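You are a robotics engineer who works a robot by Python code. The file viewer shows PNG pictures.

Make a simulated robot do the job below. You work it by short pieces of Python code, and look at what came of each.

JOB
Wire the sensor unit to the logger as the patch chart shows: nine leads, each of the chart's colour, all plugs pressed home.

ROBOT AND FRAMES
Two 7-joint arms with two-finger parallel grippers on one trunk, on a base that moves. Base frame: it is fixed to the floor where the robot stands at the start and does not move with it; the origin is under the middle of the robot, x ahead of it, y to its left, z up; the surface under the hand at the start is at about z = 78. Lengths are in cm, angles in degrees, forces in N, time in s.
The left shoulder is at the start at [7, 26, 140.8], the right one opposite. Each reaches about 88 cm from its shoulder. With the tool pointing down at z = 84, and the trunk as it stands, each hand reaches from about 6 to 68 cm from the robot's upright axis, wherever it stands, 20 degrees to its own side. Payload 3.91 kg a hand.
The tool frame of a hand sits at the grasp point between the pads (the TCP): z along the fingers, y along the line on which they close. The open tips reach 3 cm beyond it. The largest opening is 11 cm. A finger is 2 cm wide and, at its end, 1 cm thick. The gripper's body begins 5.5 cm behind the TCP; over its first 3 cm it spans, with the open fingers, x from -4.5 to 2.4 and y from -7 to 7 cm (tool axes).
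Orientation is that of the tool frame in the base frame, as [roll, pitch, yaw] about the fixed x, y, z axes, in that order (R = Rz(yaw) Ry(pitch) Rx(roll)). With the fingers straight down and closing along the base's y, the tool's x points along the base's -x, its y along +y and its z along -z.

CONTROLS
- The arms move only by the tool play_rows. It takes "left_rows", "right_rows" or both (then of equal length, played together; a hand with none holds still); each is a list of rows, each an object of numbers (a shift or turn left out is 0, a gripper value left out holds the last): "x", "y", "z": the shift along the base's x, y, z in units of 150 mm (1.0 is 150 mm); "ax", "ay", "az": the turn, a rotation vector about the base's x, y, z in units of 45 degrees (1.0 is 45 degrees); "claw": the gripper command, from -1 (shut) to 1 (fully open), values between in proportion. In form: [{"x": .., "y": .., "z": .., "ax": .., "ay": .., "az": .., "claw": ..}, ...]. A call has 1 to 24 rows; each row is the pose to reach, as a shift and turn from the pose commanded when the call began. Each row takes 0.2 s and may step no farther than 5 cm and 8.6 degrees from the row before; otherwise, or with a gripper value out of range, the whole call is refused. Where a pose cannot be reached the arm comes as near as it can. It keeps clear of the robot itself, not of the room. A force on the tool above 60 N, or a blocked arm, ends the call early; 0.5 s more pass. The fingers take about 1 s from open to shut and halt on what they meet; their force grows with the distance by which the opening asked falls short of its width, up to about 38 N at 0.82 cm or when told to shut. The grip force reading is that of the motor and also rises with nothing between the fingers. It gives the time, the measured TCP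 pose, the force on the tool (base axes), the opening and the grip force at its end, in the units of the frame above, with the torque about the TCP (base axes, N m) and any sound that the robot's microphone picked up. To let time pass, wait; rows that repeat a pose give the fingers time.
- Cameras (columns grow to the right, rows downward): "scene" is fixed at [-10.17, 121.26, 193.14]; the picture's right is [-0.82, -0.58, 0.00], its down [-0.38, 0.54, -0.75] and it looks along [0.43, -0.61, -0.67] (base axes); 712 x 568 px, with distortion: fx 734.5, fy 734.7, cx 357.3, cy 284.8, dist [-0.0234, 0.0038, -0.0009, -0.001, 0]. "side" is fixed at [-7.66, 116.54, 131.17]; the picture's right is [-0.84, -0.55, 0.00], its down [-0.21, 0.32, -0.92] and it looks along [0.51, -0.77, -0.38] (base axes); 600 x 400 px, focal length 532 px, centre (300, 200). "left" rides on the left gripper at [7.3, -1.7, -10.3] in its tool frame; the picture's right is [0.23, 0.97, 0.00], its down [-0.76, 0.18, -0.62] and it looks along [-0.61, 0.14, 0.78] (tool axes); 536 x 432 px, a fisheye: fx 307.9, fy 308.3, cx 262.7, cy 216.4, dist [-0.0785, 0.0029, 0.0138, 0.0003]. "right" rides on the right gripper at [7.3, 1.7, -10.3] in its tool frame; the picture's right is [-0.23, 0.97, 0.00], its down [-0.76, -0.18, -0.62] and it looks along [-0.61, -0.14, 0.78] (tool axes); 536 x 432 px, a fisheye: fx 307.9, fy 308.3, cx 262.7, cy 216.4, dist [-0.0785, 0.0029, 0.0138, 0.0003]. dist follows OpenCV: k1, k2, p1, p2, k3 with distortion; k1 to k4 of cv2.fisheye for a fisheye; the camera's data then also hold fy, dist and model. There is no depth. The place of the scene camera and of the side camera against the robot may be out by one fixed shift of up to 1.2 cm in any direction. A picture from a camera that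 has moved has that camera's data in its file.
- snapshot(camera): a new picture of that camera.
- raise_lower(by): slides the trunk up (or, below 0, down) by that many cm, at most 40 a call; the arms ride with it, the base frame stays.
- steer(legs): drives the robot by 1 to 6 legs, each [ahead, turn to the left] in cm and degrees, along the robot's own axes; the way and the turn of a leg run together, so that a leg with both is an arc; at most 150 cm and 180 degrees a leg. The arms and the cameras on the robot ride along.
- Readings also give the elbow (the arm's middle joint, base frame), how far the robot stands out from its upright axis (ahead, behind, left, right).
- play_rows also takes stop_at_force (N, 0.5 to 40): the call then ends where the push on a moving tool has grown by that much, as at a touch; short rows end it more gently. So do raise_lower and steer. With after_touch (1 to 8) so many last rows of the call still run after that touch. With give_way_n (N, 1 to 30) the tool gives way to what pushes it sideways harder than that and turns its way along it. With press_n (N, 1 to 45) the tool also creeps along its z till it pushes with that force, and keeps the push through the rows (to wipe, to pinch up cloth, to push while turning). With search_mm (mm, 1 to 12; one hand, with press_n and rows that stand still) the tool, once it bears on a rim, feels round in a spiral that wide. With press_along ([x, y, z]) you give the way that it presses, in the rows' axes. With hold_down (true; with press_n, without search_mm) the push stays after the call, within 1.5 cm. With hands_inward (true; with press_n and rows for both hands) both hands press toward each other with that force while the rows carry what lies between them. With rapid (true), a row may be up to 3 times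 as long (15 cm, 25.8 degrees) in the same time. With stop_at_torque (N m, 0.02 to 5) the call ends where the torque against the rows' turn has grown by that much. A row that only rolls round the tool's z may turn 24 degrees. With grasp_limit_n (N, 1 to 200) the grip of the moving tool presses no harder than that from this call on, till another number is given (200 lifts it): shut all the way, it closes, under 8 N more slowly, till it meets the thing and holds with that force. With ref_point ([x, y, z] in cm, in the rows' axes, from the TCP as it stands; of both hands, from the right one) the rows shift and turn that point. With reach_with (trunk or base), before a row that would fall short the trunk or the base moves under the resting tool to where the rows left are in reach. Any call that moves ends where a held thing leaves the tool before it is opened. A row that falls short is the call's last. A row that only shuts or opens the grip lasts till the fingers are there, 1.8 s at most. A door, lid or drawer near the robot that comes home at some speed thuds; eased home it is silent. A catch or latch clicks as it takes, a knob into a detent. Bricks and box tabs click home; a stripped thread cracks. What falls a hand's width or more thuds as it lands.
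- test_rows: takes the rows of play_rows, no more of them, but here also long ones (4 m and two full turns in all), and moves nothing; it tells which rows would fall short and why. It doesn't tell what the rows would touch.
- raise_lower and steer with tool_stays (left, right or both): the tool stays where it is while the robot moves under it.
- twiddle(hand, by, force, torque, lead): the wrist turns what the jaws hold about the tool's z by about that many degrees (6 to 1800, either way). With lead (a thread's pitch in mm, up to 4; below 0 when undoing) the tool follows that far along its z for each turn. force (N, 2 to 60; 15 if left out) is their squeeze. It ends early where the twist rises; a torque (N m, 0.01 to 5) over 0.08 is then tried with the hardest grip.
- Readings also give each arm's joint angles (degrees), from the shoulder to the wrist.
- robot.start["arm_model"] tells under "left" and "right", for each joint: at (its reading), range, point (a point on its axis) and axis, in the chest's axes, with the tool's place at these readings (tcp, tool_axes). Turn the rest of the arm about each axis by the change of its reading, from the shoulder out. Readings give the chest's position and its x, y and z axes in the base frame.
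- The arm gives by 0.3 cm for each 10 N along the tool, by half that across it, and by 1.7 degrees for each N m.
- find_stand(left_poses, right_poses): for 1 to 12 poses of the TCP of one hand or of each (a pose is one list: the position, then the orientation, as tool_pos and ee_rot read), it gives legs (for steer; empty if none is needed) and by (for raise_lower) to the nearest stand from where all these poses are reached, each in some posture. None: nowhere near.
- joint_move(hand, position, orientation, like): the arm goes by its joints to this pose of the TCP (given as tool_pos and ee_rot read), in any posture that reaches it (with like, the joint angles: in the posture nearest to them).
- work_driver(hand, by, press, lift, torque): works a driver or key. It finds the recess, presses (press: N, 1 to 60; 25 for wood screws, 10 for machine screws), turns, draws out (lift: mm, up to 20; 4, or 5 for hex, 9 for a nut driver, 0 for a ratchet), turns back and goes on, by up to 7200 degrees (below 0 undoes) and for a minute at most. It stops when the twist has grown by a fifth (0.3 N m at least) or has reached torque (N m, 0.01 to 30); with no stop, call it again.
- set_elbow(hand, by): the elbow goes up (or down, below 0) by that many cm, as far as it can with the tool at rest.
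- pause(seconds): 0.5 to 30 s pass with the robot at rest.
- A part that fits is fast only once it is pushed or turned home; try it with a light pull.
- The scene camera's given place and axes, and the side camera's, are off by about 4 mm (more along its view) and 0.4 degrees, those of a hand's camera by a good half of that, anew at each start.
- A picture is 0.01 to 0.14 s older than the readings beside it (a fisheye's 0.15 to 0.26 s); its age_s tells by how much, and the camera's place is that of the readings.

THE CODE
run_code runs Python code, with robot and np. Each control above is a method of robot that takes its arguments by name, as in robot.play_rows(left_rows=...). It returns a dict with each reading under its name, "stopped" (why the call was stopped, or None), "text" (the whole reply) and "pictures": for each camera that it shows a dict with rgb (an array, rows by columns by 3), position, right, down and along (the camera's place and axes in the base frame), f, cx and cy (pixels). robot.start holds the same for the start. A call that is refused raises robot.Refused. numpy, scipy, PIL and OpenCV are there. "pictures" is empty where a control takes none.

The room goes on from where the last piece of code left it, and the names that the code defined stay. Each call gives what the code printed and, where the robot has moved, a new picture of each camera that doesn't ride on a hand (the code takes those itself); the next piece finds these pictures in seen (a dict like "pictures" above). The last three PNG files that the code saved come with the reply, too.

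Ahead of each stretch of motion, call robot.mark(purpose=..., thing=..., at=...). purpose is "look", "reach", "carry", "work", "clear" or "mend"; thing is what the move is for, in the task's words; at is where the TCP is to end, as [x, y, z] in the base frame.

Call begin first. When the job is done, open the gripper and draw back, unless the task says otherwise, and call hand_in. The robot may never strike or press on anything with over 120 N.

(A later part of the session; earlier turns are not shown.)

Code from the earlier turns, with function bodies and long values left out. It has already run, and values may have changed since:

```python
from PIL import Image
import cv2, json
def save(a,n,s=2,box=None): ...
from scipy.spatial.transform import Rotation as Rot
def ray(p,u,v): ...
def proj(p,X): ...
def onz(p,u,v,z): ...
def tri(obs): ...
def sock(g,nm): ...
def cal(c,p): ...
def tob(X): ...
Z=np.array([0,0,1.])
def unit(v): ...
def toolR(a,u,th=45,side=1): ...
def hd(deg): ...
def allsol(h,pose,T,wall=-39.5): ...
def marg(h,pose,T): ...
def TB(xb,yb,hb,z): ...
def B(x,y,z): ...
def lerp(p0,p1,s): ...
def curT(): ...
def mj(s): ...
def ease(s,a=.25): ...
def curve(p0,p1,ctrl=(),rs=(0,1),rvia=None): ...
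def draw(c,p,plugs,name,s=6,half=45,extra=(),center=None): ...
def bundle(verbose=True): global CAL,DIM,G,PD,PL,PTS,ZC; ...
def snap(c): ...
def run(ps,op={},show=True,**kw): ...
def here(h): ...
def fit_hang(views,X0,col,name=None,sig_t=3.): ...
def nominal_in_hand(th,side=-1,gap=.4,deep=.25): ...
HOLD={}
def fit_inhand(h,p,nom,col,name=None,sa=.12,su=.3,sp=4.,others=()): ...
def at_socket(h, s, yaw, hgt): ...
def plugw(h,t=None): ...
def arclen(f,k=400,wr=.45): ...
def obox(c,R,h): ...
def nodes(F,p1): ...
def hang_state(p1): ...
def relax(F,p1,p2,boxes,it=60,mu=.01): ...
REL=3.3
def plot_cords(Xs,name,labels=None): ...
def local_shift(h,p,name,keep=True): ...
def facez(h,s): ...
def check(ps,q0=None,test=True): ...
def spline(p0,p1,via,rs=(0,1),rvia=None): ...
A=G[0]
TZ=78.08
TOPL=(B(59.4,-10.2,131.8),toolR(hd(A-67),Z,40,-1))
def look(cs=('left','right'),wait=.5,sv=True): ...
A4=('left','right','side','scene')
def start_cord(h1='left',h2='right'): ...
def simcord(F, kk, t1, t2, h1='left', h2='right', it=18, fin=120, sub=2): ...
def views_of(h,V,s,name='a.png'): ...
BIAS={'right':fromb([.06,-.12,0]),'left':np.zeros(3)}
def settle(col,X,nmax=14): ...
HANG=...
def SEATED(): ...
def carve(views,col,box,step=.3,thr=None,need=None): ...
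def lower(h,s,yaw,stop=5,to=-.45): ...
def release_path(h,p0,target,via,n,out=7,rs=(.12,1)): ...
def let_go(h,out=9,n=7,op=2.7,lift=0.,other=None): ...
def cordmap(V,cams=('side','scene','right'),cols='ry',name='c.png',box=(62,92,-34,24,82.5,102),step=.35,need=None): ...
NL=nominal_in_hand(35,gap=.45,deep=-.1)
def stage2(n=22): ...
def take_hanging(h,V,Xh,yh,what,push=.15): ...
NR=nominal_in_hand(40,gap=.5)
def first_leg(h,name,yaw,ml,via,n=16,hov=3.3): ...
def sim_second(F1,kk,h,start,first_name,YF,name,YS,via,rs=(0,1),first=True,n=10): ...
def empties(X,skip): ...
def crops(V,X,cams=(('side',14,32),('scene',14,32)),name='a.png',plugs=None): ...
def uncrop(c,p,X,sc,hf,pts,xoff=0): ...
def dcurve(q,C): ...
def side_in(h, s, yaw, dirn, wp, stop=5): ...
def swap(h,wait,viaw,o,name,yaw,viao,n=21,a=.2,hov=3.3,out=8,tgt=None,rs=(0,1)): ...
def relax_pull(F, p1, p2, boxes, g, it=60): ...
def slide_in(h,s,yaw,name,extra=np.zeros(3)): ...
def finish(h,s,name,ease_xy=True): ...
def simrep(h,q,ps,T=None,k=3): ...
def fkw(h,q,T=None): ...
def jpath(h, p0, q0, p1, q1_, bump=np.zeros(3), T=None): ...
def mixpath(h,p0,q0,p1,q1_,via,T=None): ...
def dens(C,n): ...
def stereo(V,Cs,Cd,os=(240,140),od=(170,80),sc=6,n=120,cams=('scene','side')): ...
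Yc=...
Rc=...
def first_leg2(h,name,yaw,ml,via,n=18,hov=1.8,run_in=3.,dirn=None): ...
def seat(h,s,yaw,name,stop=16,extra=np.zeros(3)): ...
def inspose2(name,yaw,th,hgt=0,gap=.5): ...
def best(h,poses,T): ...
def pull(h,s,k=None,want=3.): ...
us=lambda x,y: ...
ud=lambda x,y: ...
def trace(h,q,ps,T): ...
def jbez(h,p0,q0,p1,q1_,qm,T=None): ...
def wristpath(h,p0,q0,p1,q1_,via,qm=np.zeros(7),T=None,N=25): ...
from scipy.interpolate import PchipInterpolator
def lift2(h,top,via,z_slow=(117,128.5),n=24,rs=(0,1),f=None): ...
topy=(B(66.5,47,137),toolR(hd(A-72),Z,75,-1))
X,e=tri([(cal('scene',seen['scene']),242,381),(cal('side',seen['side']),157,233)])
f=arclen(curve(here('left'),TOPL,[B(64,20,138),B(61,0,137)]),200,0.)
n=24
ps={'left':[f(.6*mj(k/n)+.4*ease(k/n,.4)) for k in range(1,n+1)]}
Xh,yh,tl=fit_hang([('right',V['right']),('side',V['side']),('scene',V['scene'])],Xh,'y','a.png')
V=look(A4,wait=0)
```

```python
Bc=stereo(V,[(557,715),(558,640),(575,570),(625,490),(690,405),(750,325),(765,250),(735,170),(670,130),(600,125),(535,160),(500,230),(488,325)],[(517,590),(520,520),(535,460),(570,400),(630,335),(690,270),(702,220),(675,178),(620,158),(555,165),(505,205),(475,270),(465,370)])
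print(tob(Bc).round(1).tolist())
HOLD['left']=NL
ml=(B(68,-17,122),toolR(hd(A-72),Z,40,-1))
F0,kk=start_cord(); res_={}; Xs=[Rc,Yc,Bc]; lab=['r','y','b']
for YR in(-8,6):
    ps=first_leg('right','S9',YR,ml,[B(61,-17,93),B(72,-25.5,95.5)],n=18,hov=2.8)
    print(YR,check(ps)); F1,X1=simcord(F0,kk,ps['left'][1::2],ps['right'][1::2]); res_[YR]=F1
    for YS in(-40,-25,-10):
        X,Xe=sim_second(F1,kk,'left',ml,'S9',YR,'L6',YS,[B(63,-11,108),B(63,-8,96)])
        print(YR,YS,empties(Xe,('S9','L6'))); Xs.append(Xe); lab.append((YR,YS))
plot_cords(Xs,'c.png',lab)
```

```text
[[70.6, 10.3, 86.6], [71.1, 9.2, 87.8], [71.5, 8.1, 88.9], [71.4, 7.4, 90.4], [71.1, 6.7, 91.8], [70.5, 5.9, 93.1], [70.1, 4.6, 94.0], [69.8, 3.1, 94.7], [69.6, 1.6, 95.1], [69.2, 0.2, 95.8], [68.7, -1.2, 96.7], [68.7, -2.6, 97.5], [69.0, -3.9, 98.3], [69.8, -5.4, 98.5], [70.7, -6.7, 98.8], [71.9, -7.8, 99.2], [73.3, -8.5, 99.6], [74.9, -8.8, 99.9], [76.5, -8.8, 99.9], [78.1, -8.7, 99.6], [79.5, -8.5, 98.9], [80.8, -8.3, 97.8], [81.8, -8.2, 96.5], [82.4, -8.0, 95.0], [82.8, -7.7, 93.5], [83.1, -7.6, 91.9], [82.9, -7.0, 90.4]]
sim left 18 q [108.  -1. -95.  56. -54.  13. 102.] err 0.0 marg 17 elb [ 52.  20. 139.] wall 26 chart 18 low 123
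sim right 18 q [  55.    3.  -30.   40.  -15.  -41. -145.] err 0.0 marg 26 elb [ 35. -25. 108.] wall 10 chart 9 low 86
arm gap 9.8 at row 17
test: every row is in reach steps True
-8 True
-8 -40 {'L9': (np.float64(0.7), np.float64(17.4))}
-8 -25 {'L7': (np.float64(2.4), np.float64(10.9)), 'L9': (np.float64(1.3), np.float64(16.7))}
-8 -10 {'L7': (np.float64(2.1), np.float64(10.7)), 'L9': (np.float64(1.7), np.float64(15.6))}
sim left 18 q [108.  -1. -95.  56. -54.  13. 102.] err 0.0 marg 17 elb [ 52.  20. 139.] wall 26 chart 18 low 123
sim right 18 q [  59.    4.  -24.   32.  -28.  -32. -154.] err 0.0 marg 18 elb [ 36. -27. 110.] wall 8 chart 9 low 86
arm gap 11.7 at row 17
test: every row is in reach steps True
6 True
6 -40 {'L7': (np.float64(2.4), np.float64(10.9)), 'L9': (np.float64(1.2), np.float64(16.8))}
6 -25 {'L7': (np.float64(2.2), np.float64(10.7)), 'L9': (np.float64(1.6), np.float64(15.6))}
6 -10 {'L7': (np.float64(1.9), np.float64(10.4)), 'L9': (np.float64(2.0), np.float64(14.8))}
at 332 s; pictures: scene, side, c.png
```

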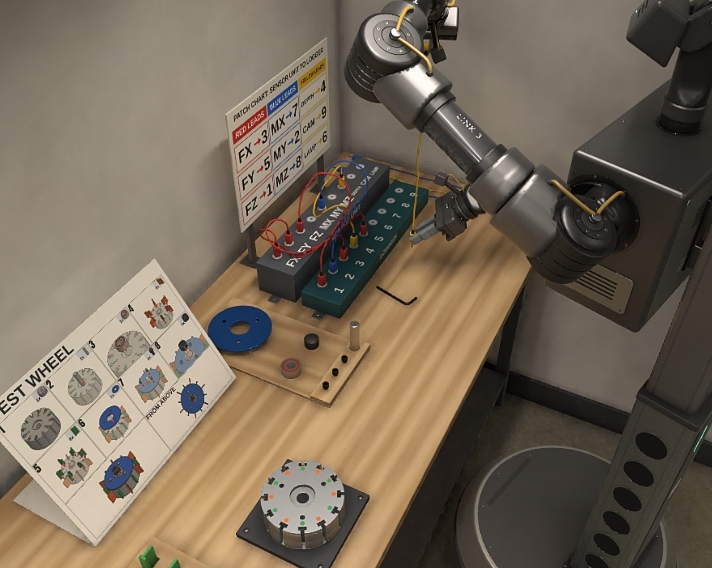

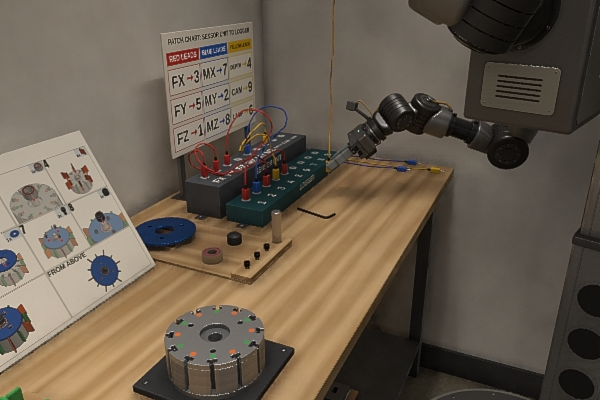

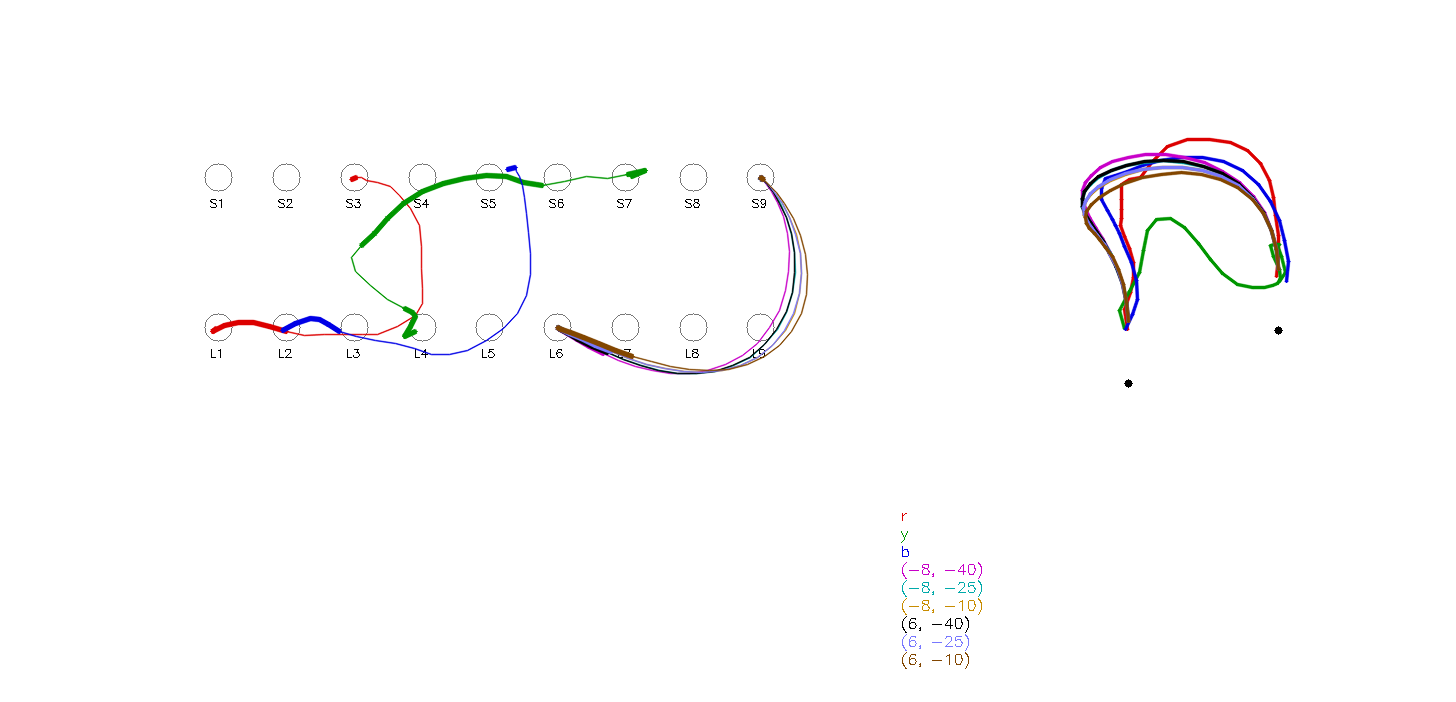

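```python
YR=-4
ps=first_leg('right','S9',YR,ml,[B(61,-17,93),B(72,-25.5,95.5)],n=18,hov=2.6)
if check(ps):
    robot.mark(purpose='carry',thing='yellow lead plug to sensor socket LAMP',at=at_socket('right',sock(G,'S9'),YR,0)[0].tolist())
    r=run(ps)
    V=look(A4)
    H1=HOLD['right']; HOLD['right']=fit_inhand('right',V['right'],NR,'y',sp=.7)
    s=local_shift('right',V['right'],'S9')+BIAS['right']; print(facez('right',s)); views_of('right',V,s)
```

```text
sim left 18 q [108.  -1. -95.  56. -54.  13. 102.] err 0.0 marg 17 elb [ 52.  20. 139.] wall 26 chart 18 low 123
sim right 18 q [  56.    3.  -28.   39.  -18.  -39. -148.] err 0.0 marg 24 elb [ 35. -26. 108.] wall 10 chart 9 low 86
arm gap 10.5 at row 17
test: every row is in reach steps True
t 335.7 stopped None chest [  4.36  10.71 127.5 ]
  right posB [ 80.39 -26.34  92.32] rot [-179.8, -48.7, 4.2] F [0.1, 0.3, 0.2] open 1.27 gf 38.1 q [  57.    3.  -30.   37.  -19.  -37. -146.] elbB [ 36. -26. 109.]
  left posB [ 67.9  -17.23 121.82] rot [179.8, 39.7, 116.4] F [0.2, 0.1, 0.2] open 1.25 gf 37.6 q [108.  -2. -94.  56. -56.  13. 101.] elbB [ 52.  20. 139.]
  extra {"left joints allow a turn about the tool's z of": [310.0, -110.0], "right joints allow a turn about the tool's z of": [360.0, -130.0]}
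inhand right da,du,pitch [ 0.1  -0.13  1.61] res px [ 1.1 -0.1  0.1  0.3  0.6 -0.5 -0.2  0.7] [-1, -1, -1, 1, 1, 1, 1, 1]
local S9 [-0.04  0.09  0.03] [('S6', [0.8, -0.2])]
[ 0.11 -0.04  2.44]
at 336 s; pictures: scene, side, l.png, r.png, a.png
```

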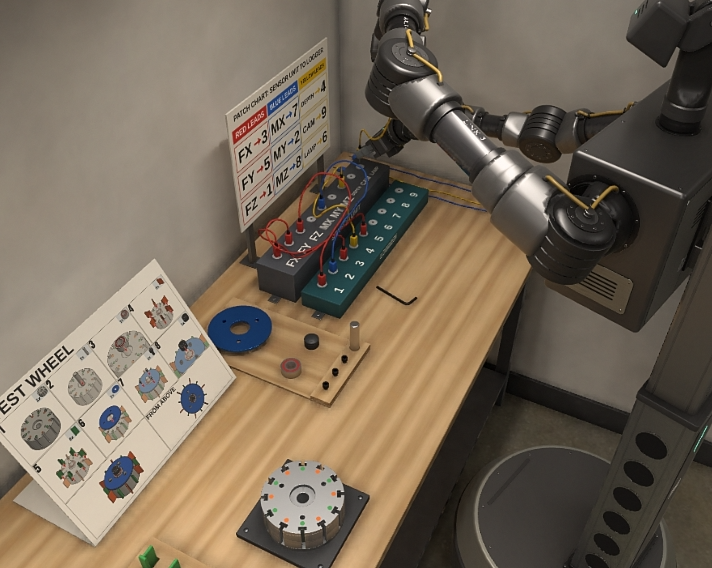

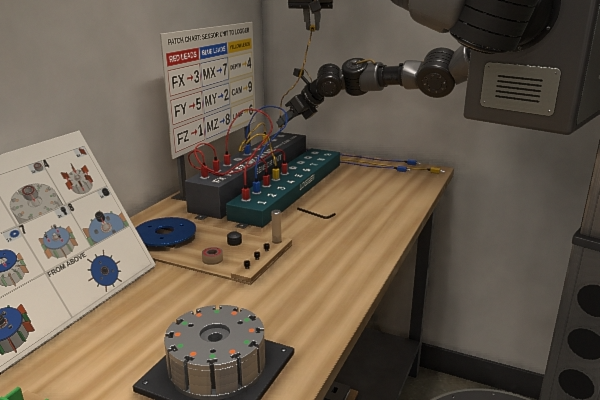

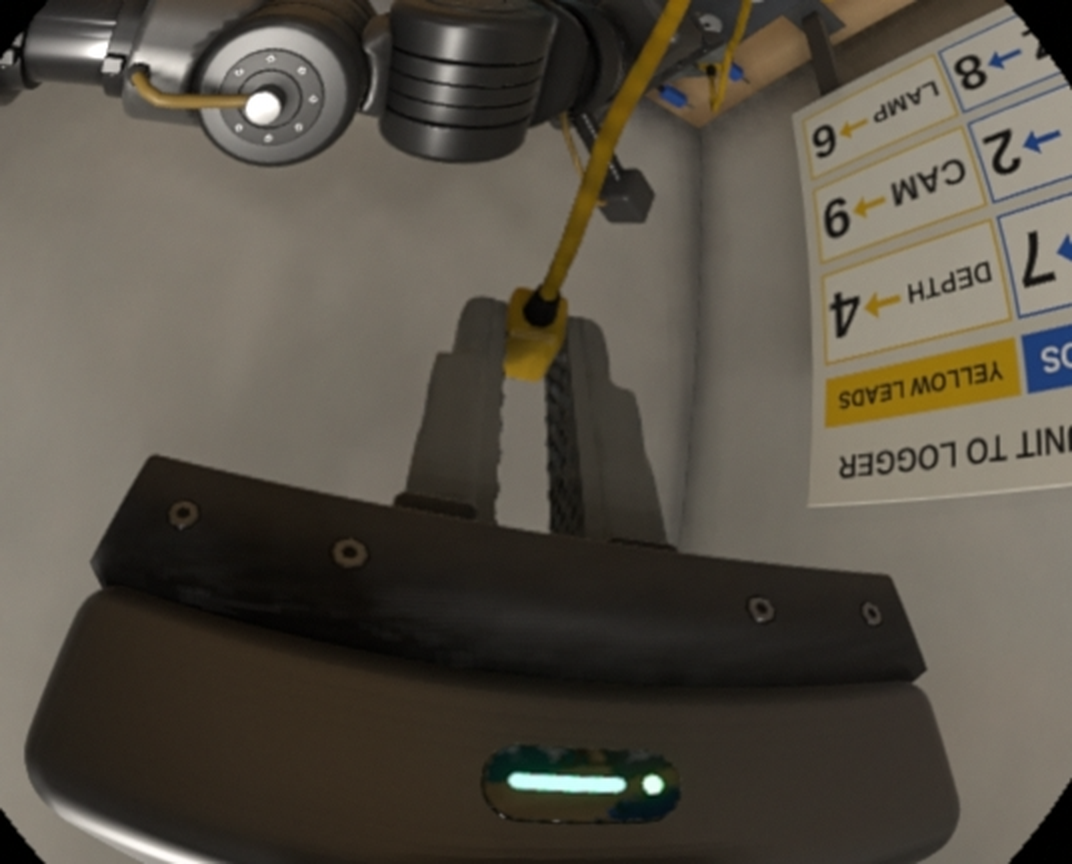

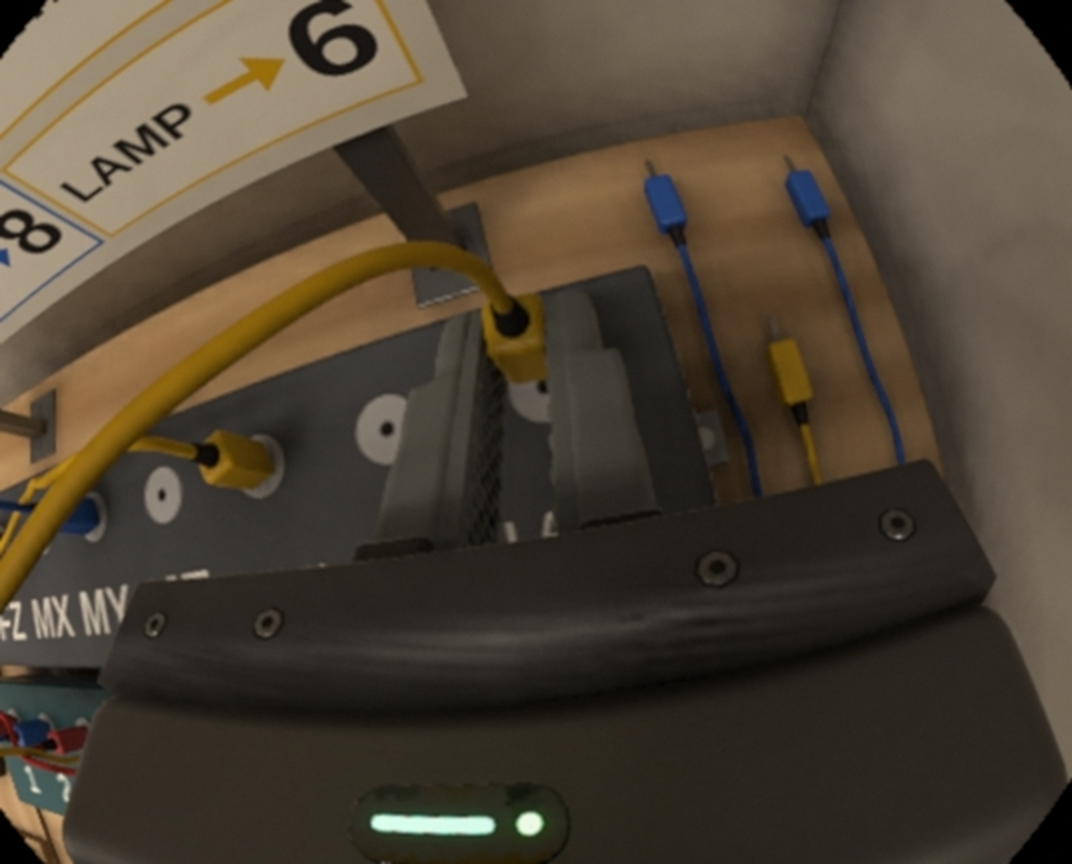

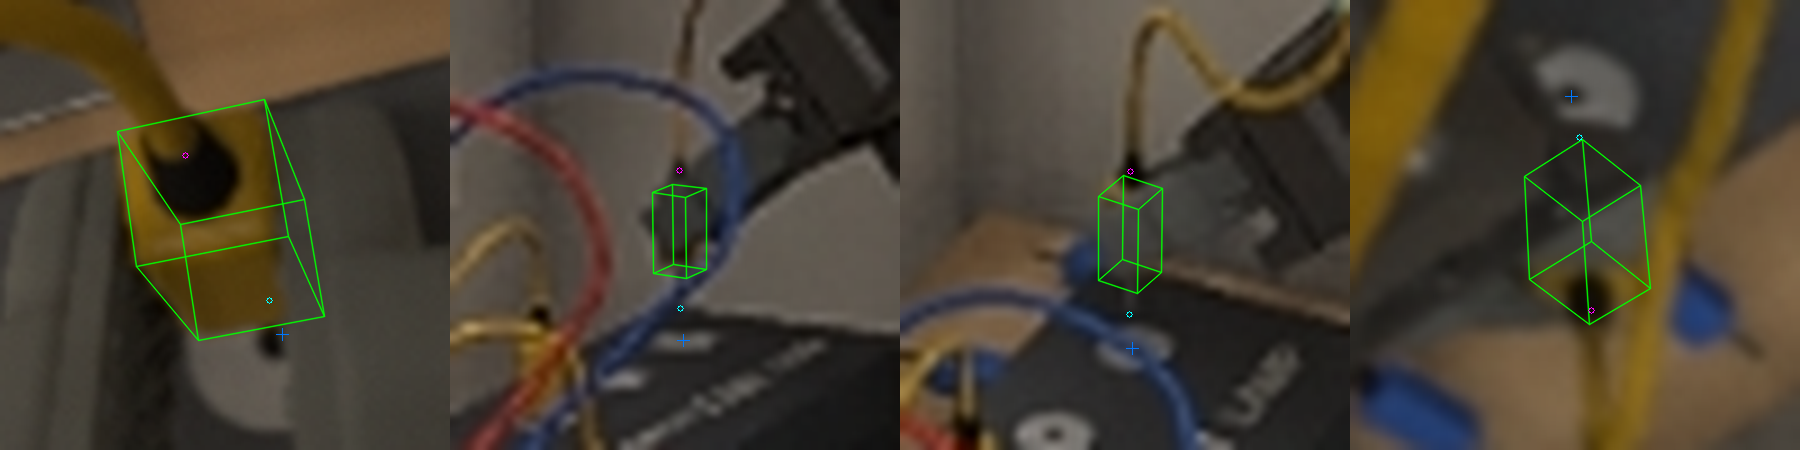

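```python
def zoomholes(h,p,names,sc=16,hf=16,name='b.png',d=np.zeros(3)):
    ims=[]
    for n in names:
        X=sock(G,n)+d; im=draw(h,p,[],None,sc,hf,[X],center=X); pc=cal(h,p); u,v=proj(pc,X); x0,y0=int(u)-hf,int(v)-hf
        ring=X+np.array([[np.cos(a),np.sin(a),0] for a in np.linspace(0,6.3,40)])
        for rr in(1.1,.23): cv2.polylines(im,[((proj(pc,X+(ring-X)*rr)-[x0,y0]+.5)*sc-.5).astype(np.int32)],True,(0,255,0),1,cv2.LINE_AA)
        ims.append(im)
    Image.fromarray(np.hstack(ims)).save(name)
zoomholes('right',V['right'],['S6','S8','S9'],12,24,d=s-BIAS['right']-sock(G,'S9'))
```

```text
at 336 s; pictures: b.png
```

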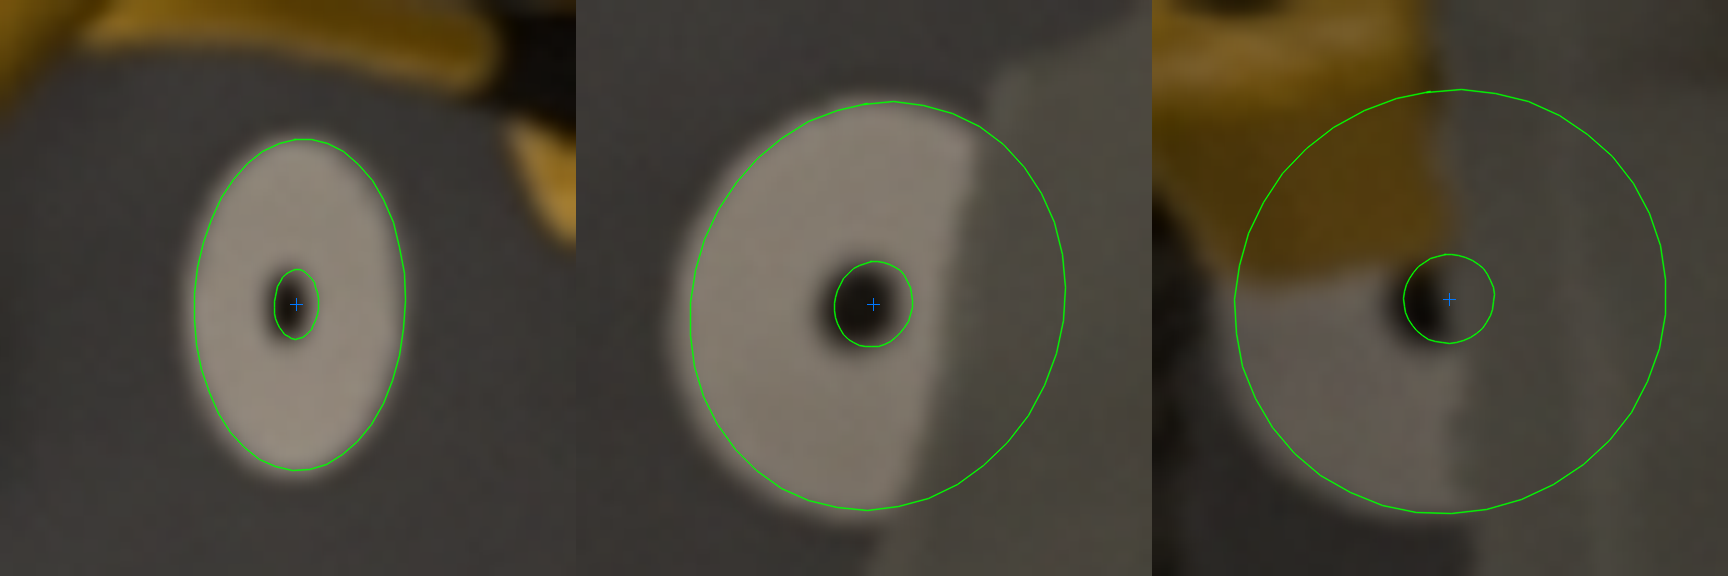

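```python
def nudge(h,p,X,du,dv):
    # move point X in its plane so that it shifts by (du,dv) px in the picture
    pc=cal(h,p); u,v=proj(pc,X); return onz(pc,u+du,v+dv,X[2])
s=nudge('right',V['right'],s-BIAS['right'],-1.35,.25)+BIAS['right']*.7; print(tob(s),facez('right',s))
robot.mark(purpose='work',thing='yellow lead plug in sensor socket LAMP',at=at_socket('right',s,YR,0)[0].tolist())
ok=seat('right',s,YR,'S9',stop=14)
```

```text
[ 82.35 -26.34  86.58] [ 0.12 -0.13  2.44]
seat: face [ 0.02 -0.08 -0.36] F [-1.3, -1.3, 9.1] heard snap | None
pull: face [ 0.02 -0.1  -0.35] F [1.18, -1.64, -0.49] [3.4, -1.6, -2.7] heard None
held
at 339 s; pictures: scene, side
```

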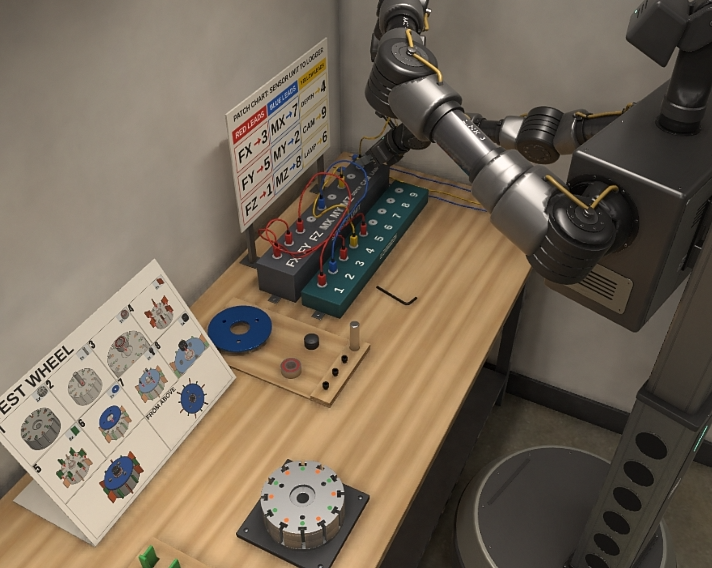

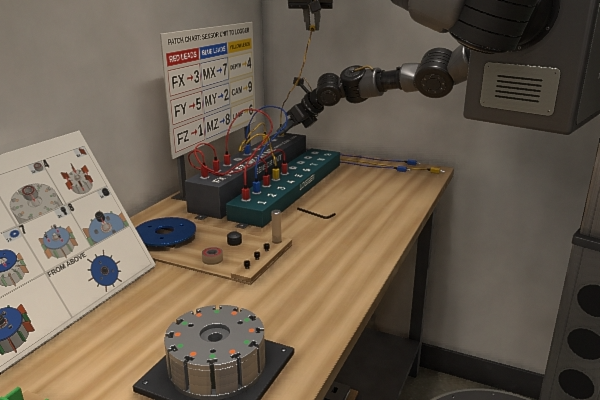

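```python
Vh=V
# corner line of the walls
rows=[];rhs=[]
for c,u,v in(('scene',338.5,100),('scene',338,60),('side',261.5,40),('right',414.5,25),('right',407,47),('left',350,150),('left',342,250)):
    o,d=ray(cal(c,Vh[c]),u,v); o,d=tob(o),tob(d); n=np.array([-d[1],d[0]])/np.hypot(d[0],d[1]); rows.append(n); rhs.append(n@o[:2])
x=np.linalg.lstsq(np.array(rows),np.array(rhs),rcond=None)[0]; print('corner',x,(np.array(rows)@x-rhs).round(2))
print('bench corner',tob(onz(cal('right',Vh['right']),401.5,58,TZ)),tob(onz(cal('right',Vh['right']),470,230,TZ)))
# gripper body corners in the tool frame
own=Vh['right']['own']; pc=cal('right',Vh['right'])
for u,v in((69,291),(51,341),(465,230),(497.5,288),(32,415),(535,385)):
    o,d=ray(pc,u,v); o=own[1].T@(o-own[0]); d=own[1].T@d; print((u,v),(o+d*(2.4-o[0])/d[0]).round(1))
for n,u,v in(('b2b',332.5,101.5),('y3b',395,185),('b3b',403.5,98.5)): print(n,tob(onz(pc,u,v,78.9)))
for n in('b2a','y3a','b3a'): print(n,tob(PTS[n]))
Vs={c:snap(c) for c in('scene','side')}; save(Vs['side']['rgb'],'sd.png',10,(330,140,470,190)); save(Vs['scene']['rgb'],'sc.png',3,(400,150,712,568))
```

```text
corner [ 98.97 -46.03] [-0.    0.06  0.02  0.11  0.03 -0.15 -0.06]
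bench corner [ 96.23 -43.49  78.08] [ 76.47 -43.38  78.08]
(69, 291) [ 2.4 -5.3 -5.8]
(51, 341) [ 2.4 -5.2 -7.6]
(465, 230) [ 2.4  5.4 -5.9]
(497.5, 288) [ 2.4  5.4 -7.6]
(32, 415) [ 2.4 -5.  -9.9]
(535, 385) [ 2.4  5.3 -9.9]
b2b [ 91.68 -33.41  78.9 ]
y3b [ 82.35 -36.42  78.9 ]
b3b [ 90.54 -40.72  78.9 ]
b2a [ 45.22 -33.61  78.77]
y3a [ 35.87 -36.52  78.76]
b3a [ 44.08 -41.02  78.82]
at 339 s; pictures: sd.png, sc.png
```

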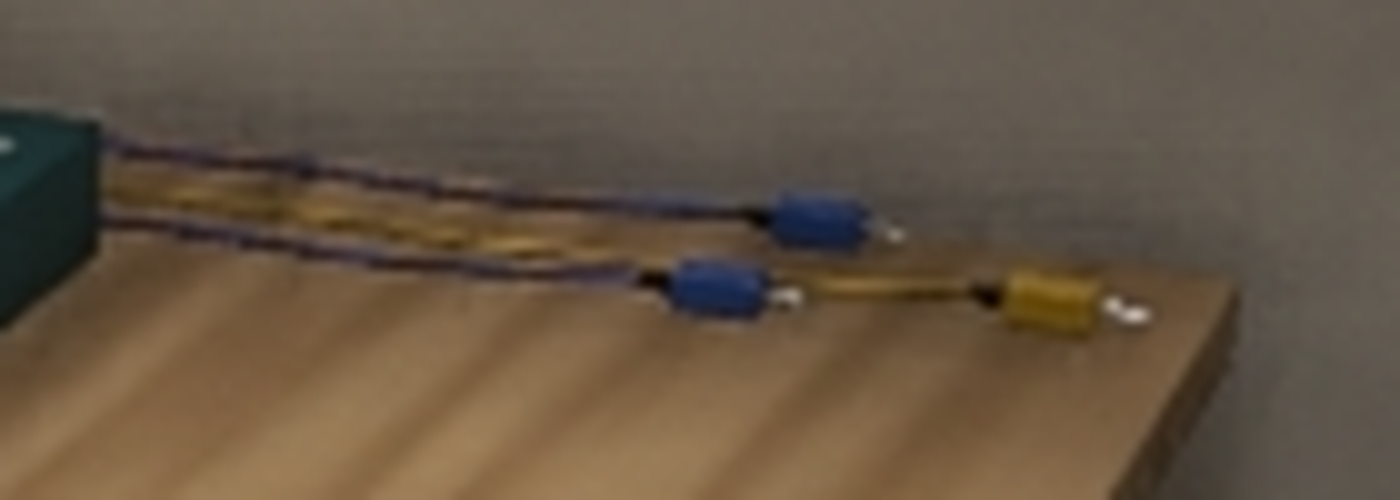

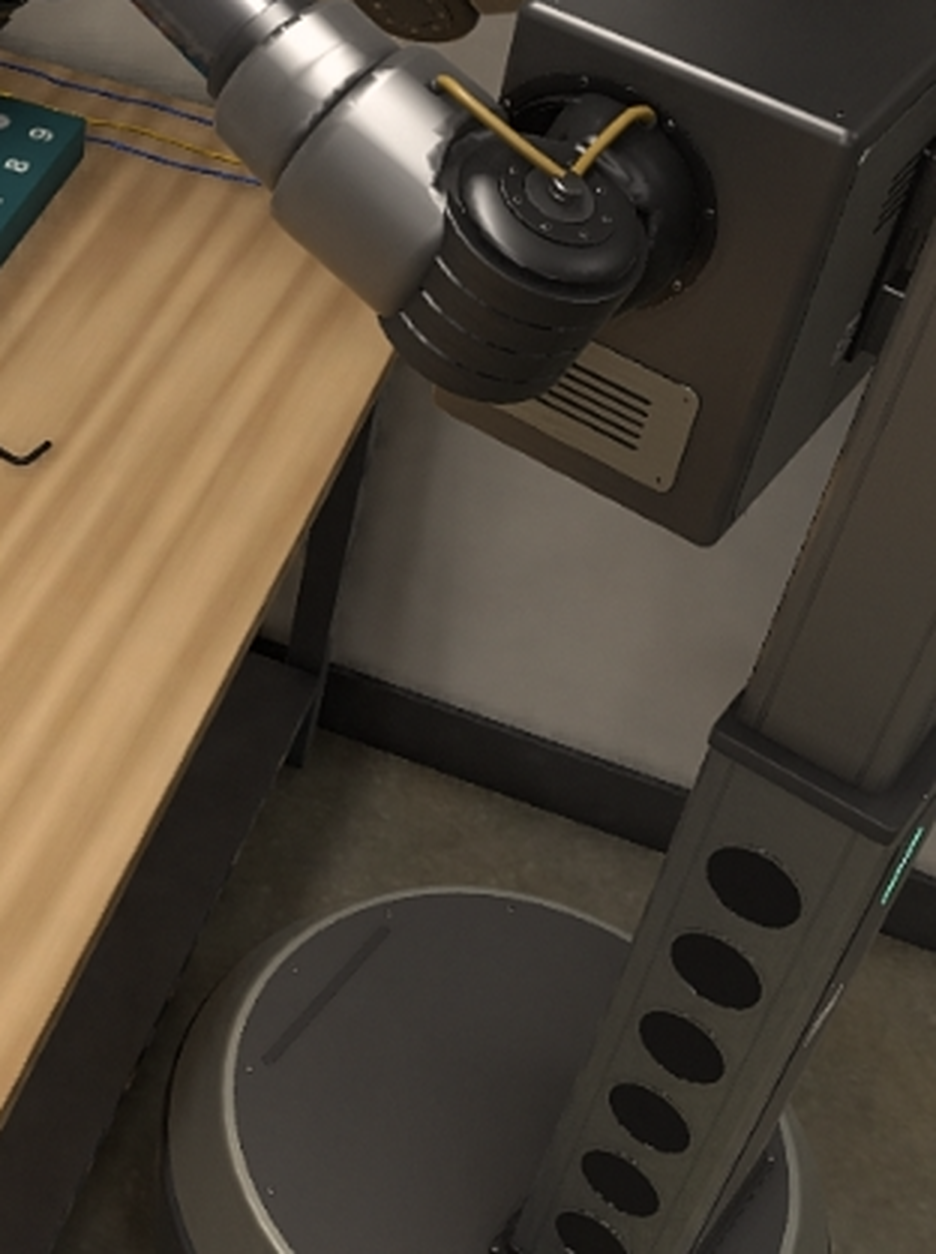

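```python
for u,v in((400+340/3,150+738/3),(400+660/3,150+850/3)): print('baseboard',tob(onz(cal('scene',Vs['scene']),u,v,0)))
def leanpick(c,yaw,th,lean,gap=.5,op=2.5):
    # pin along hd(yaw); the hand leans by 'lean' toward bench +Y
    a=hd(yaw); sgn=np.sign(np.cross(a,Z)@hd(A+90)); Q=Rot.from_rotvec(a*np.radians(lean)*sgn).as_matrix(); u=Q@Z; t=np.radians(th); l=np.radians(lean)
    R=toolR(a,u,th,-1); off=np.cos(t)+3*np.sin(t)+gap-1.4
    d=(.1+(op/2+1)*np.sin(l))/np.cos(l)+3*np.cos(t)+np.sin(t)-.7/np.cos(l)
    return np.array([c[0],c[1],TZ+.7])+u*d-off*a,R
cur=tob(curT()[0])
for hb in(-16,-28):
  for z in(120,128,138):
    T=TB(cur[0],cur[1],hb,z); row=[]
    for n,lean in(('b2a',0),('y3a',0),('b3a',12)):
        row.append(n+' '+'/'.join('%d'%marg('right',leanpick(PTS[n],A+180,th,lean),T) for th in(15,20,25,30,35)))
    print(hb,z,' | '.join(row))
T=TB(cur[0],cur[1],-28,128)
for n,lean in(('b2a',0),('y3a',0),('b3a',12)):
    o=allsol('right',leanpick(PTS[n],A+180,25,lean),T); o=o[np.argsort(-o[:,7])]; print(n); print(o[[0,len(o)//6,len(o)//3]].round(0))
```

```text
baseboard [ 32.85 -44.26   0.  ]
baseboard [ -2.84 -44.96  -0.  ]
-16 120 b2a 17/14/11/11/10 | y3a 8/8/8/9/10 | b3a 8/10/9/11/15
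-16 128 b2a 20/16/12/13/-1 | y3a 9/10/10/13/12 | b3a 16/13/12/17/8
-16 138 b2a 22/25/22/19/-1 | y3a 12/21/19/17/14 | b3a 26/27/24/18/-1
-28 120 b2a 15/10/8/0/1 | y3a 0/5/12/8/3 | b3a 12/7/8/6/2
-28 128 b2a 15/14/13/12/-1 | y3a 4/16/13/8/9 | b3a 13/16/16/14/-1
-28 138 b2a 17/-1/-1/-1/-1 | y3a 22/18/18/18/17 | b3a 20/-1/-1/-1/-1
b2a
[[  56.   -3.   -3.   17.  -54. -101. -148.   14.   28.  -29.  109.   48.  -38.  100.]
 [  51.   -9.  -27.   25.   50. -106.  122.    9.   29.  -23.  107.   50.  -27.   98.]
 [  49.   -5.    0.   32.  -42. -110. -160.    5.   27.  -27.  106.   47.  -36.   99.]]
y3a
[[  81.    9. -133.   59.  -70.   25.  -68.   14.   29.  -36.  120.   47.  -33.  105.]
 [  83.    8. -138.   60.  -66.   28.  -64.    9.   29.  -36.  121.   47.  -33.  105.]
 [  86.  -19.  143.   68.   39.   39.    4.    4.   35.  -23.  123.   43.  -37.  106.]]
b3a
[[  54.   -7.  -30.   19.   53.  -98.  120.   16.   29.  -25.  108.   49.  -30.   98.]
 [  49.   -2.  -35.   33.   42. -106.  132.    9.   26.  -27.  105.   48.  -31.   98.]
 [  74.   -8.  139.   21.   52.   64.   33.    8.   31.  -29.  115.   50.  -39.  105.]]
at 339 s; pictures: none, as the robot has not moved
```

```python
def topR(X,yawf,pitch,lean=0):
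    # pitch: angle of the fingers ahead of straight down; camera ahead
    R=toolR(hd(A+yawf+180),Z,-pitch,-1)
    return B(*X),Rot.from_rotvec(hd(A+yawf)*np.radians(-lean)).as_matrix()@R
for yb,hb in((10.7,-27),(4,-20),(-2,-14),(-2,-8),(-5,-8)):
  for z in(122,130,138):
    T=TB(cur[0],yb,hb,z); row=[]
    for n,lean in(('b2a',0),('y3a',0),('b3a',12)):
        row.append(n+' '+'/'.join('%d'%marg('right',leanpick(PTS[n],A+180,th,lean),T) for th in(20,25,30)))
    row.append('top '+'/'.join('%d'%marg('right',topR((46,-30,132),0,p),T) for p in(0,20,40)))
    for h,n,th,ys in(('left','S4',40,(-35,-20,-5)),('left','S6',40,(-45,-35,-20)),('left','S8',40,(-45,-35)),('right','L7',22,(-10,0,12)),('right','L9',22,(-15,-5,5))):
        i,m=best(h,[inspose2(n,y,th) for y in ys],T); row.append('%s%s %d@%d'%(h[0],n,m,ys[i]))
    print(yb,hb,z,' | '.join(row))
```

```text
10.7 -27 122 b2a 11/9/4 | y3a 5/13/8 | b3a 8/9/6 | top 1/20/18 | lS4 56@-35 | lS6 48@-45 | lS8 29@-45 | rL7 34@12 | rL9 40@5
10.7 -27 130 b2a 18/15/14 | y3a 17/13/8 | b3a 18/17/16 | top 13/23/13 | lS4 57@-35 | lS6 44@-45 | lS8 15@-35 | rL7 27@12 | rL9 32@5
10.7 -27 138 b2a 11/-1/-1 | y3a 18/19/18 | b3a 10/-1/-1 | top 18/19/-1 | lS4 51@-35 | lS6 34@-45 | lS8 -1@-45 | rL7 -1@-10 | rL9 -1@-15
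4 -20 122 b2a 15/12/7 | y3a -1/-1/0 | b3a 5/8/3 | top 10/14/2 | lS4 56@-35 | lS6 46@-45 | lS8 28@-45 | rL7 37@12 | rL9 39@-5
4 -20 130 b2a 16/11/8 | y3a 1/2/3 | b3a 13/8/9 | top 17/8/-1 | lS4 56@-35 | lS6 42@-45 | lS8 20@-45 | rL7 32@12 | rL9 39@5
4 -20 138 b2a 24/21/16 | y3a 5/8/14 | b3a 21/20/18 | top 13/-1/-1 | lS4 49@-35 | lS6 33@-45 | lS8 -1@-45 | rL7 21@12 | rL9 27@5
-2 -14 122 b2a -1/-1/7 | y3a -1/-1/-1 | b3a -1/-1/0 | top 14/0/-1 | lS4 57@-35 | lS6 45@-45 | lS8 28@-45 | rL7 33@0 | rL9 29@-15
-2 -14 130 b2a -1/9/12 | y3a -1/-1/0 | b3a 0/1/8 | top 7/-1/-1 | lS4 54@-35 | lS6 41@-45 | lS8 21@-45 | rL7 33@12 | rL9 35@-5
-2 -14 138 b2a 20/14/17 | y3a 2/2/4 | b3a 10/13/17 | top 2/-1/-1 | lS4 47@-35 | lS6 32@-35 | lS8 -1@-45 | rL7 24@12 | rL9 33@5
-2 -8 122 b2a 0/2/3 | y3a 0/2/2 | b3a 2/2/4 | top 10/-1/-1 | lS4 48@-35 | lS6 34@-45 | lS8 14@-45 | rL7 37@0 | rL9 20@-15
-2 -8 130 b2a 2/4/9 | y3a 2/3/4 | b3a 3/4/6 | top -1/-1/-1 | lS4 44@-35 | lS6 29@-45 | lS8 -1@-45 | rL7 38@12 | rL9 38@-15
-2 -8 138 b2a 6/19/14 | y3a 5/5/7 | b3a 6/13/12 | top -1/-1/-1 | lS4 36@-35 | lS6 -1@-45 | lS8 -1@-45 | rL7 32@12 | rL9 39@5
-5 -8 122 b2a -1/-1/0 | y3a -1/-1/-1 | b3a -1/-1/1 | top 6/-1/-1 | lS4 52@-35 | lS6 39@-45 | lS8 21@-45 | rL7 32@0 | rL9 18@-15
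-5 -8 130 b2a 0/1/3 | y3a 0/0/1 | b3a 1/2/3 | top -1/-1/-1 | lS4 48@-35 | lS6 34@-45 | lS8 12@-35 | rL7 32@12 | rL9 34@-15
-5 -8 138 b2a 5/16/13 | y3a 2/3/4 | b3a 5/5/11 | top -1/-1/-1 | lS4 40@-35 | lS6 23@-35 | lS8 -1@-45 | rL7 29@12 | rL9 34@-5
at 339 s; pictures: none, as the robot has not moved
```

```python
def fam(h,p,T,k=lambda o:(np.abs(o[:,2])<80)&(o[:,5]<0)&(o[:,6]<0)):
    o=allsol(h,p,T)
    if len(o): o=o[k(o)]
    return o[np.argmax(o[:,7])] if len(o) else None
def fm(h,p,T):
    o=fam(h,p,T); return -1 if o is None else o[7]
for hb in(-24,-28,-32):
  for z in(124,130,135):
    T=TB(cur[0],cur[1],hb,z); row=[]
    for n,lean in(('b2a',0),('y3a',0),('b3a',12)):
        row.append(n+' '+'/'.join('%d'%fm('right',leanpick(PTS[n],A+180,th,lean),T) for th in(0,8,15,22)))
    row.append('top '+'/'.join('%d'%fm('right',topR((46,-30,132),0,p),T) for p in(20,35,50,65)))
    for h,n,th,ys in(('left','S8',40,(-45,-35)),('right','L7',12,(-10,0,12)),('right','L9',12,(-15,-5,5))):
        i,m=best(h,[inspose2(n,y,th) for y in ys],T); row.append('%s%s %d@%d'%(h[0],n,m,ys[i]))
    print(hb,z,' | '.join(row))
T=TB(cur[0],cur[1],-28,130)
for n,lean in(('b2a',0),('y3a',0),('b3a',12)): print(n,fam('right',leanpick(PTS[n],A+180,12,lean),T))
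print(fam('right',inspose2('L9',-5,12),T),fam('right',topR((46,-30,132),0,50),T))
```

```text
-24 124 b2a -1/-1/-1/-1 | y3a -1/-1/-1/-1 | b3a 3/-1/-1/-1 | top -1/-1/-1/-1 | lS8 19@-45 | rL7 35@12 | rL9 41@5
-24 130 b2a 10/6/5/14 | y3a -1/-1/-1/-1 | b3a 13/11/8/7 | top -1/-1/-1/-1 | lS8 -1@-45 | rL7 28@12 | rL9 33@5
-24 135 b2a 23/22/24/16 | y3a 12/7/4/1 | b3a 16/16/16/17 | top -1/-1/-1/-1 | lS8 -1@-45 | rL7 17@12 | rL9 17@-5
-28 124 b2a 1/-1/-1/3 | y3a -1/-1/-1/-1 | b3a 5/2/-1/-1 | top -1/-1/-1/-1 | lS8 29@-45 | rL7 29@12 | rL9 34@5
-28 130 b2a 13/11/14/17 | y3a 1/-1/-1/-1 | b3a 13/14/12/14 | top -1/-1/-1/-1 | lS8 21@-45 | rL7 22@12 | rL9 25@5
-28 135 b2a 25/24/22/-1 | y3a 14/9/6/4 | b3a 16/17/17/2 | top -1/-1/-1/-1 | lS8 -1@-45 | rL7 -1@-10 | rL9 -1@-15
-32 124 b2a 3/0/2/11 | y3a -1/-1/-1/-1 | b3a 8/5/3/3 | top -1/-1/-1/-1 | lS8 38@-45 | rL7 23@12 | rL9 28@5
-32 130 b2a 18/18/18/8 | y3a 4/0/-1/-1 | b3a 14/14/16/12 | top -1/-1/-1/-1 | lS8 33@-45 | rL7 13@12 | rL9 13@-5
-32 135 b2a 24/22/10/-1 | y3a 14/12/9/9 | b3a 17/19/13/-1 | top -1/-1/-1/-1 | lS8 14@-45 | rL7 -1@-10 | rL9 -1@-15
b2a [  44.36   -2.58    5.63   39.38  -71.04 -102.37 -138.     12.63   24.11  -27.74  105.13   44.02  -38.68   99.45]
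y3a None
b3a [  39.11    3.43   -7.33   53.48  -46.22 -101.83 -157.5    13.17   20.45  -29.48  102.62   41.55  -39.39  100.41]
[  44.79    0.69  -79.87   34.82   24.62   -3.22 -120.     23.69   23.28  -25.94  103.52   42.32  -24.41   89.98] None
at 339 s; pictures: none, as the robot has not moved
```

```python
for hb,z in((-28,128),(-28,132),(-28,137)):
    T=TB(cur[0],cur[1],hb,z)
    for n in('y3a','b2a'):
        print(hb,z,n,' | '.join('lean %d: '%l+'/'.join('%d'%fm('right',leanpick(PTS[n],A+180+dy,12,l),T) for dy in(-25,0,25)) for l in(-10,0,10)))
def toplevel(X,yaw,pitch,roll):
    # fingers along heading yaw, raised by pitch; roll 0 = camera up, + = camera to the left
    z=hd(A+yaw)*np.cos(np.radians(pitch))+Z*np.sin(np.radians(pitch)); x=unit(Z-z*z[2]); x=Rot.from_rotvec(-z*np.radians(roll)).as_matrix()@x
    return B(*X),np.array([x,np.cross(z,x),z]).T
T=TB(cur[0],cur[1],-28,131)
for X in((56,-18,131),(56,-26,131)):
  for pitch in(-20,0,20):
    for roll in(-90,90):
        o=fam('right',toplevel(X,0,pitch,roll),T,lambda o:(np.abs(o[:,2])<80)); print(X,pitch,roll,None if o is None else o.round(0).astype(int))
```

```text
-28 128 y3a lean -10: -1/-1/-1 | lean 0: -1/-1/-1 | lean 10: -1/-1/-1
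-28 128 b2a lean -10: 5/4/4 | lean 0: 4/4/2 | lean 10: 4/4/4
-28 132 y3a lean -10: 1/-1/-1 | lean 0: 3/1/-1 | lean 10: 2/3/2
-28 132 b2a lean -10: 14/8/1 | lean 0: 18/19/14 | lean 10: 19/17/17
-28 137 y3a lean -10: -1/-1/-1 | lean 0: 12/13/5 | lean 10: 12/14/14
-28 137 b2a lean -10: 17/1/-1 | lean 0: 23/22/16 | lean 10: 22/23/23
(56, -18, 131) -20 -90 [  54   -7  -38  118   51  -99 -115   16   29  -24  111   37  -15  131]
(56, -18, 131) -20 90 [ 54  -7 -38 118  51 -99  64  16  29 -24 111  37 -15 131]
(56, -18, 131) 0 -90 [ 42  -1 -25 123 -21 -69 -54  21  23 -27 105  34 -22 125]
(56, -18, 131) 0 90 [ 42  -1 -25 123 -21 -69 126  21  23 -27 105  34 -22 125]
(56, -18, 131) 20 -90 [ 58  19 -74 118  46 -42 -66  26  22 -39 112  34 -20 118]
(56, -18, 131) 20 90 [ 58  19 -74 118  46 -42 114  26  22 -39 112  34 -20 118]
(56, -26, 131) -20 -90 [  54   -9  -23  114   63 -102 -142   13   29  -24  111   38  -20  133]
(56, -26, 131) -20 90 [  54   -9  -23  114   63 -102   38   13   29  -24  111   38  -20  133]
(56, -26, 131) 0 -90 [ 45   3  -9 119 -51 -59 -34  25  23 -30 106  33 -31 127]
(56, -26, 131) 0 90 [ 45   3  -9 119 -51 -59 146  25  23 -30 106  33 -31 127]
(56, -26, 131) 20 -90 [ 44  21 -43 117  13 -34 -57  27  16 -38 106  33 -28 119]
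(56, -26, 131) 20 90 [ 44  21 -43 117  13 -34 123  27  16 -38 106  33 -28 119]
at 339 s; pictures: none, as the robot has not moved
```

```python
TH=12; NRp=nominal_in_hand(TH,gap=.5,deep=-.1); Hsave=dict(HOLD); HOLD['right']=NRp
def hang_from(tp,tstart=None):
    ts=[lerp(tstart,tp,k/6) for k in range(7)] if tstart else [tp]
    F=hang_state(plugw('right',ts[0]))
    for t_ in ts[1:]: F=relax(F,plugw('right',t_),None,[obox((0,0,-100),np.eye(3),(1,1,1))],120)
    X=nodes(F,plugw('right',tp)); Rp=F[-1]; c=X[-1]+Rp[:,0]*REL
    return F,X,c,Rp
T=TB(cur[0],cur[1],-28,131)
t0=(B(45,-30,120),leanpick(PTS['y3a'],A+180,TH,0)[1])
for nm,tp in (('P',toplevel((50,-20,118),30,-30,0)),('P2',toplevel((52,-18,120),20,-45,0)),('P3',toplevel((52,-14,124),10,-25,-45)),('R',toplevel((56,-12,131),0,0,-90)),('R2',toplevel((56,-12,131),-10,10,-90)),('R3',toplevel((55,-12,129),0,-5,-65))):
    F,X,c,Rp=hang_from(tp,t0); o=fam('right',tp,T,lambda o:(np.abs(o[:,2])<80))
    print(nm,'plug',tob(c).round(1),'tilt %.1f'%np.degrees(np.arccos(-Rp[2,0])),'yawB %.0f'%((np.degrees(np.arctan2(Rp[1,2],Rp[0,2]))-A+60)%90-60),None if o is None else o.round(0).astype(int))
HOLD.update(Hsave)
```

```text
P plug [ 60.4 -14.2  82.1] tilt 0.2 yawB 28 None
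P2 plug [ 63.1 -14.   82.2] tilt 0.2 yawB 19 None
P3 plug [ 57.6 -23.1  85.8] tilt 0.1 yawB -46 [  36  -17  -28  126   33 -103 -166    6   25  -15  104   33  -13  125]
R plug [ 56.8 -20.7  89.1] tilt 0.1 yawB -12 [ 51   1 -55 122  38 -72 -86  22  26 -28 108  35 -13 124]
R2 plug [ 55.3 -20.6  89.4] tilt 0.1 yawB -31 [  46   -8  -62  118   69  -52 -117   15   27  -22  107   34   -5  122]
R3 plug [ 55.7 -21.7  89.5] tilt 0.1 yawB -10 [ 79  13 -63 123 -63 -76  12  21  28 -38 125  35 -18 135]
at 339 s; pictures: none, as the robot has not moved
```

```python
kp=lambda o:(o[:,2]>-60)&(o[:,2]<100)&(o[:,6]>40)
def fp(p,T):
    o=fam('right',p,T,kp); return -1 if o is None else o[7]
for hb in(-20,-24,-28):
  for z in(126,130,134,138):
    T=TB(cur[0],cur[1],hb,z); row=[]
    for n,lean in(('b2a',0),('y3a',0),('b3a',12)):
        row.append(n+' '+'/'.join('%d'%fp(leanpick(PTS[n],A+180,th,lean),T) for th in(10,18,25)))
    row.append('top '+'/'.join('%d'%fp(toplevel((56,-24,130),0,p,90),T) for p in(-10,10)))
    for n in('L7','L9'): row.append(n+' '+'/'.join('%d'%fp(inspose2(n,y,18),T) for y in(-20,-5,10)))
    print(hb,z,' | '.join(row))
T=TB(cur[0],cur[1],-26,133)
for n,lean in(('b2a',0),('y3a',0),('b3a',12)): print(n,fam('right',leanpick(PTS[n],A+180,15,lean),T,kp))
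print(fam('right',inspose2('L9',-5,18),T,kp),fam('right',inspose2('L7',-5,18),T,kp),fam('right',toplevel((56,-24,130),0,0,90),T,kp))
```

```text
-20 126 b2a -1/-1/-1 | y3a -1/-1/-1 | b3a 2/3/5 | top 16/16 | L7 2/5/7 | L9 6/8/12
-20 130 b2a 4/6/9 | y3a -1/-1/-1 | b3a 8/7/12 | top 10/16 | L7 1/6/9 | L9 6/10/15
-20 134 b2a 13/16/18 | y3a 6/1/-1 | b3a 19/19/21 | top -1/17 | L7 0/6/11 | L9 7/11/18
-20 138 b2a 22/21/21 | y3a 13/9/10 | b3a 27/26/22 | top 4/19 | L7 2/7/13 | L9 8/14/-1
-24 126 b2a 0/2/7 | y3a -1/-1/-1 | b3a 4/3/7 | top 13/20 | L7 0/4/7 | L9 5/8/11
-24 130 b2a 6/8/14 | y3a 0/-1/-1 | b3a 10/12/17 | top -1/20 | L7 -1/4/8 | L9 5/9/14
-24 134 b2a 18/17/17 | y3a 7/3/4 | b3a 23/22/21 | top -1/21 | L7 -1/5/10 | L9 5/11/12
-24 138 b2a 21/20/-1 | y3a 15/12/15 | b3a 26/23/-1 | top 17/23 | L7 -1/-1/-1 | L9 -1/-1/-1
-28 126 b2a 2/3/10 | y3a -1/-1/-1 | b3a 6/7/13 | top -1/23 | L7 -1/3/5 | L9 3/7/11
-28 130 b2a 11/13/13 | y3a 1/-1/-1 | b3a 16/18/17 | top -1/24 | L7 -1/2/7 | L9 3/8/14
-28 134 b2a 18/17/11 | y3a 9/5/5 | b3a 23/21/10 | top 6/25 | L7 -1/2/8 | L9 3/9/-1
-28 138 b2a 18/16/-1 | y3a 18/17/18 | b3a 22/16/-1 | top 24/27 | L7 -1/-1/-1 | L9 -1/-1/-1
b2a [ 41.33  -6.23 -19.86  38.4   55.82 -97.76 115.5   16.77  25.57 -22.91 106.77  47.52 -26.68  99.53]
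y3a [  20.86    3.91   -5.63   76.86   -0.3  -111.22  157.5     3.78   12.77  -24.93   98.82   34.46  -33.75   98.71]
b3a [ 41.14  -0.99 -26.05  39.68  54.12 -93.33 120.    21.67  24.21 -25.73 106.37  45.99 -29.9   98.85]
[ 32.82 -12.8    4.42  37.01 -12.26  -1.72 162.    10.    22.99 -18.32 103.64  43.03 -24.02  92.96] [ 27.23 -18.8  -10.15  41.94   0.72  -0.94 168.     4.    21.75 -12.64 102.72  43.06 -13.65  93.06] [ 37.03  -0.34  -7.44 122.03 -43.03 -60.26 133.5   21.97  22.05 -26.22 104.65  33.16 -28.63 125.12]
at 339 s; pictures: none, as the robot has not moved
```

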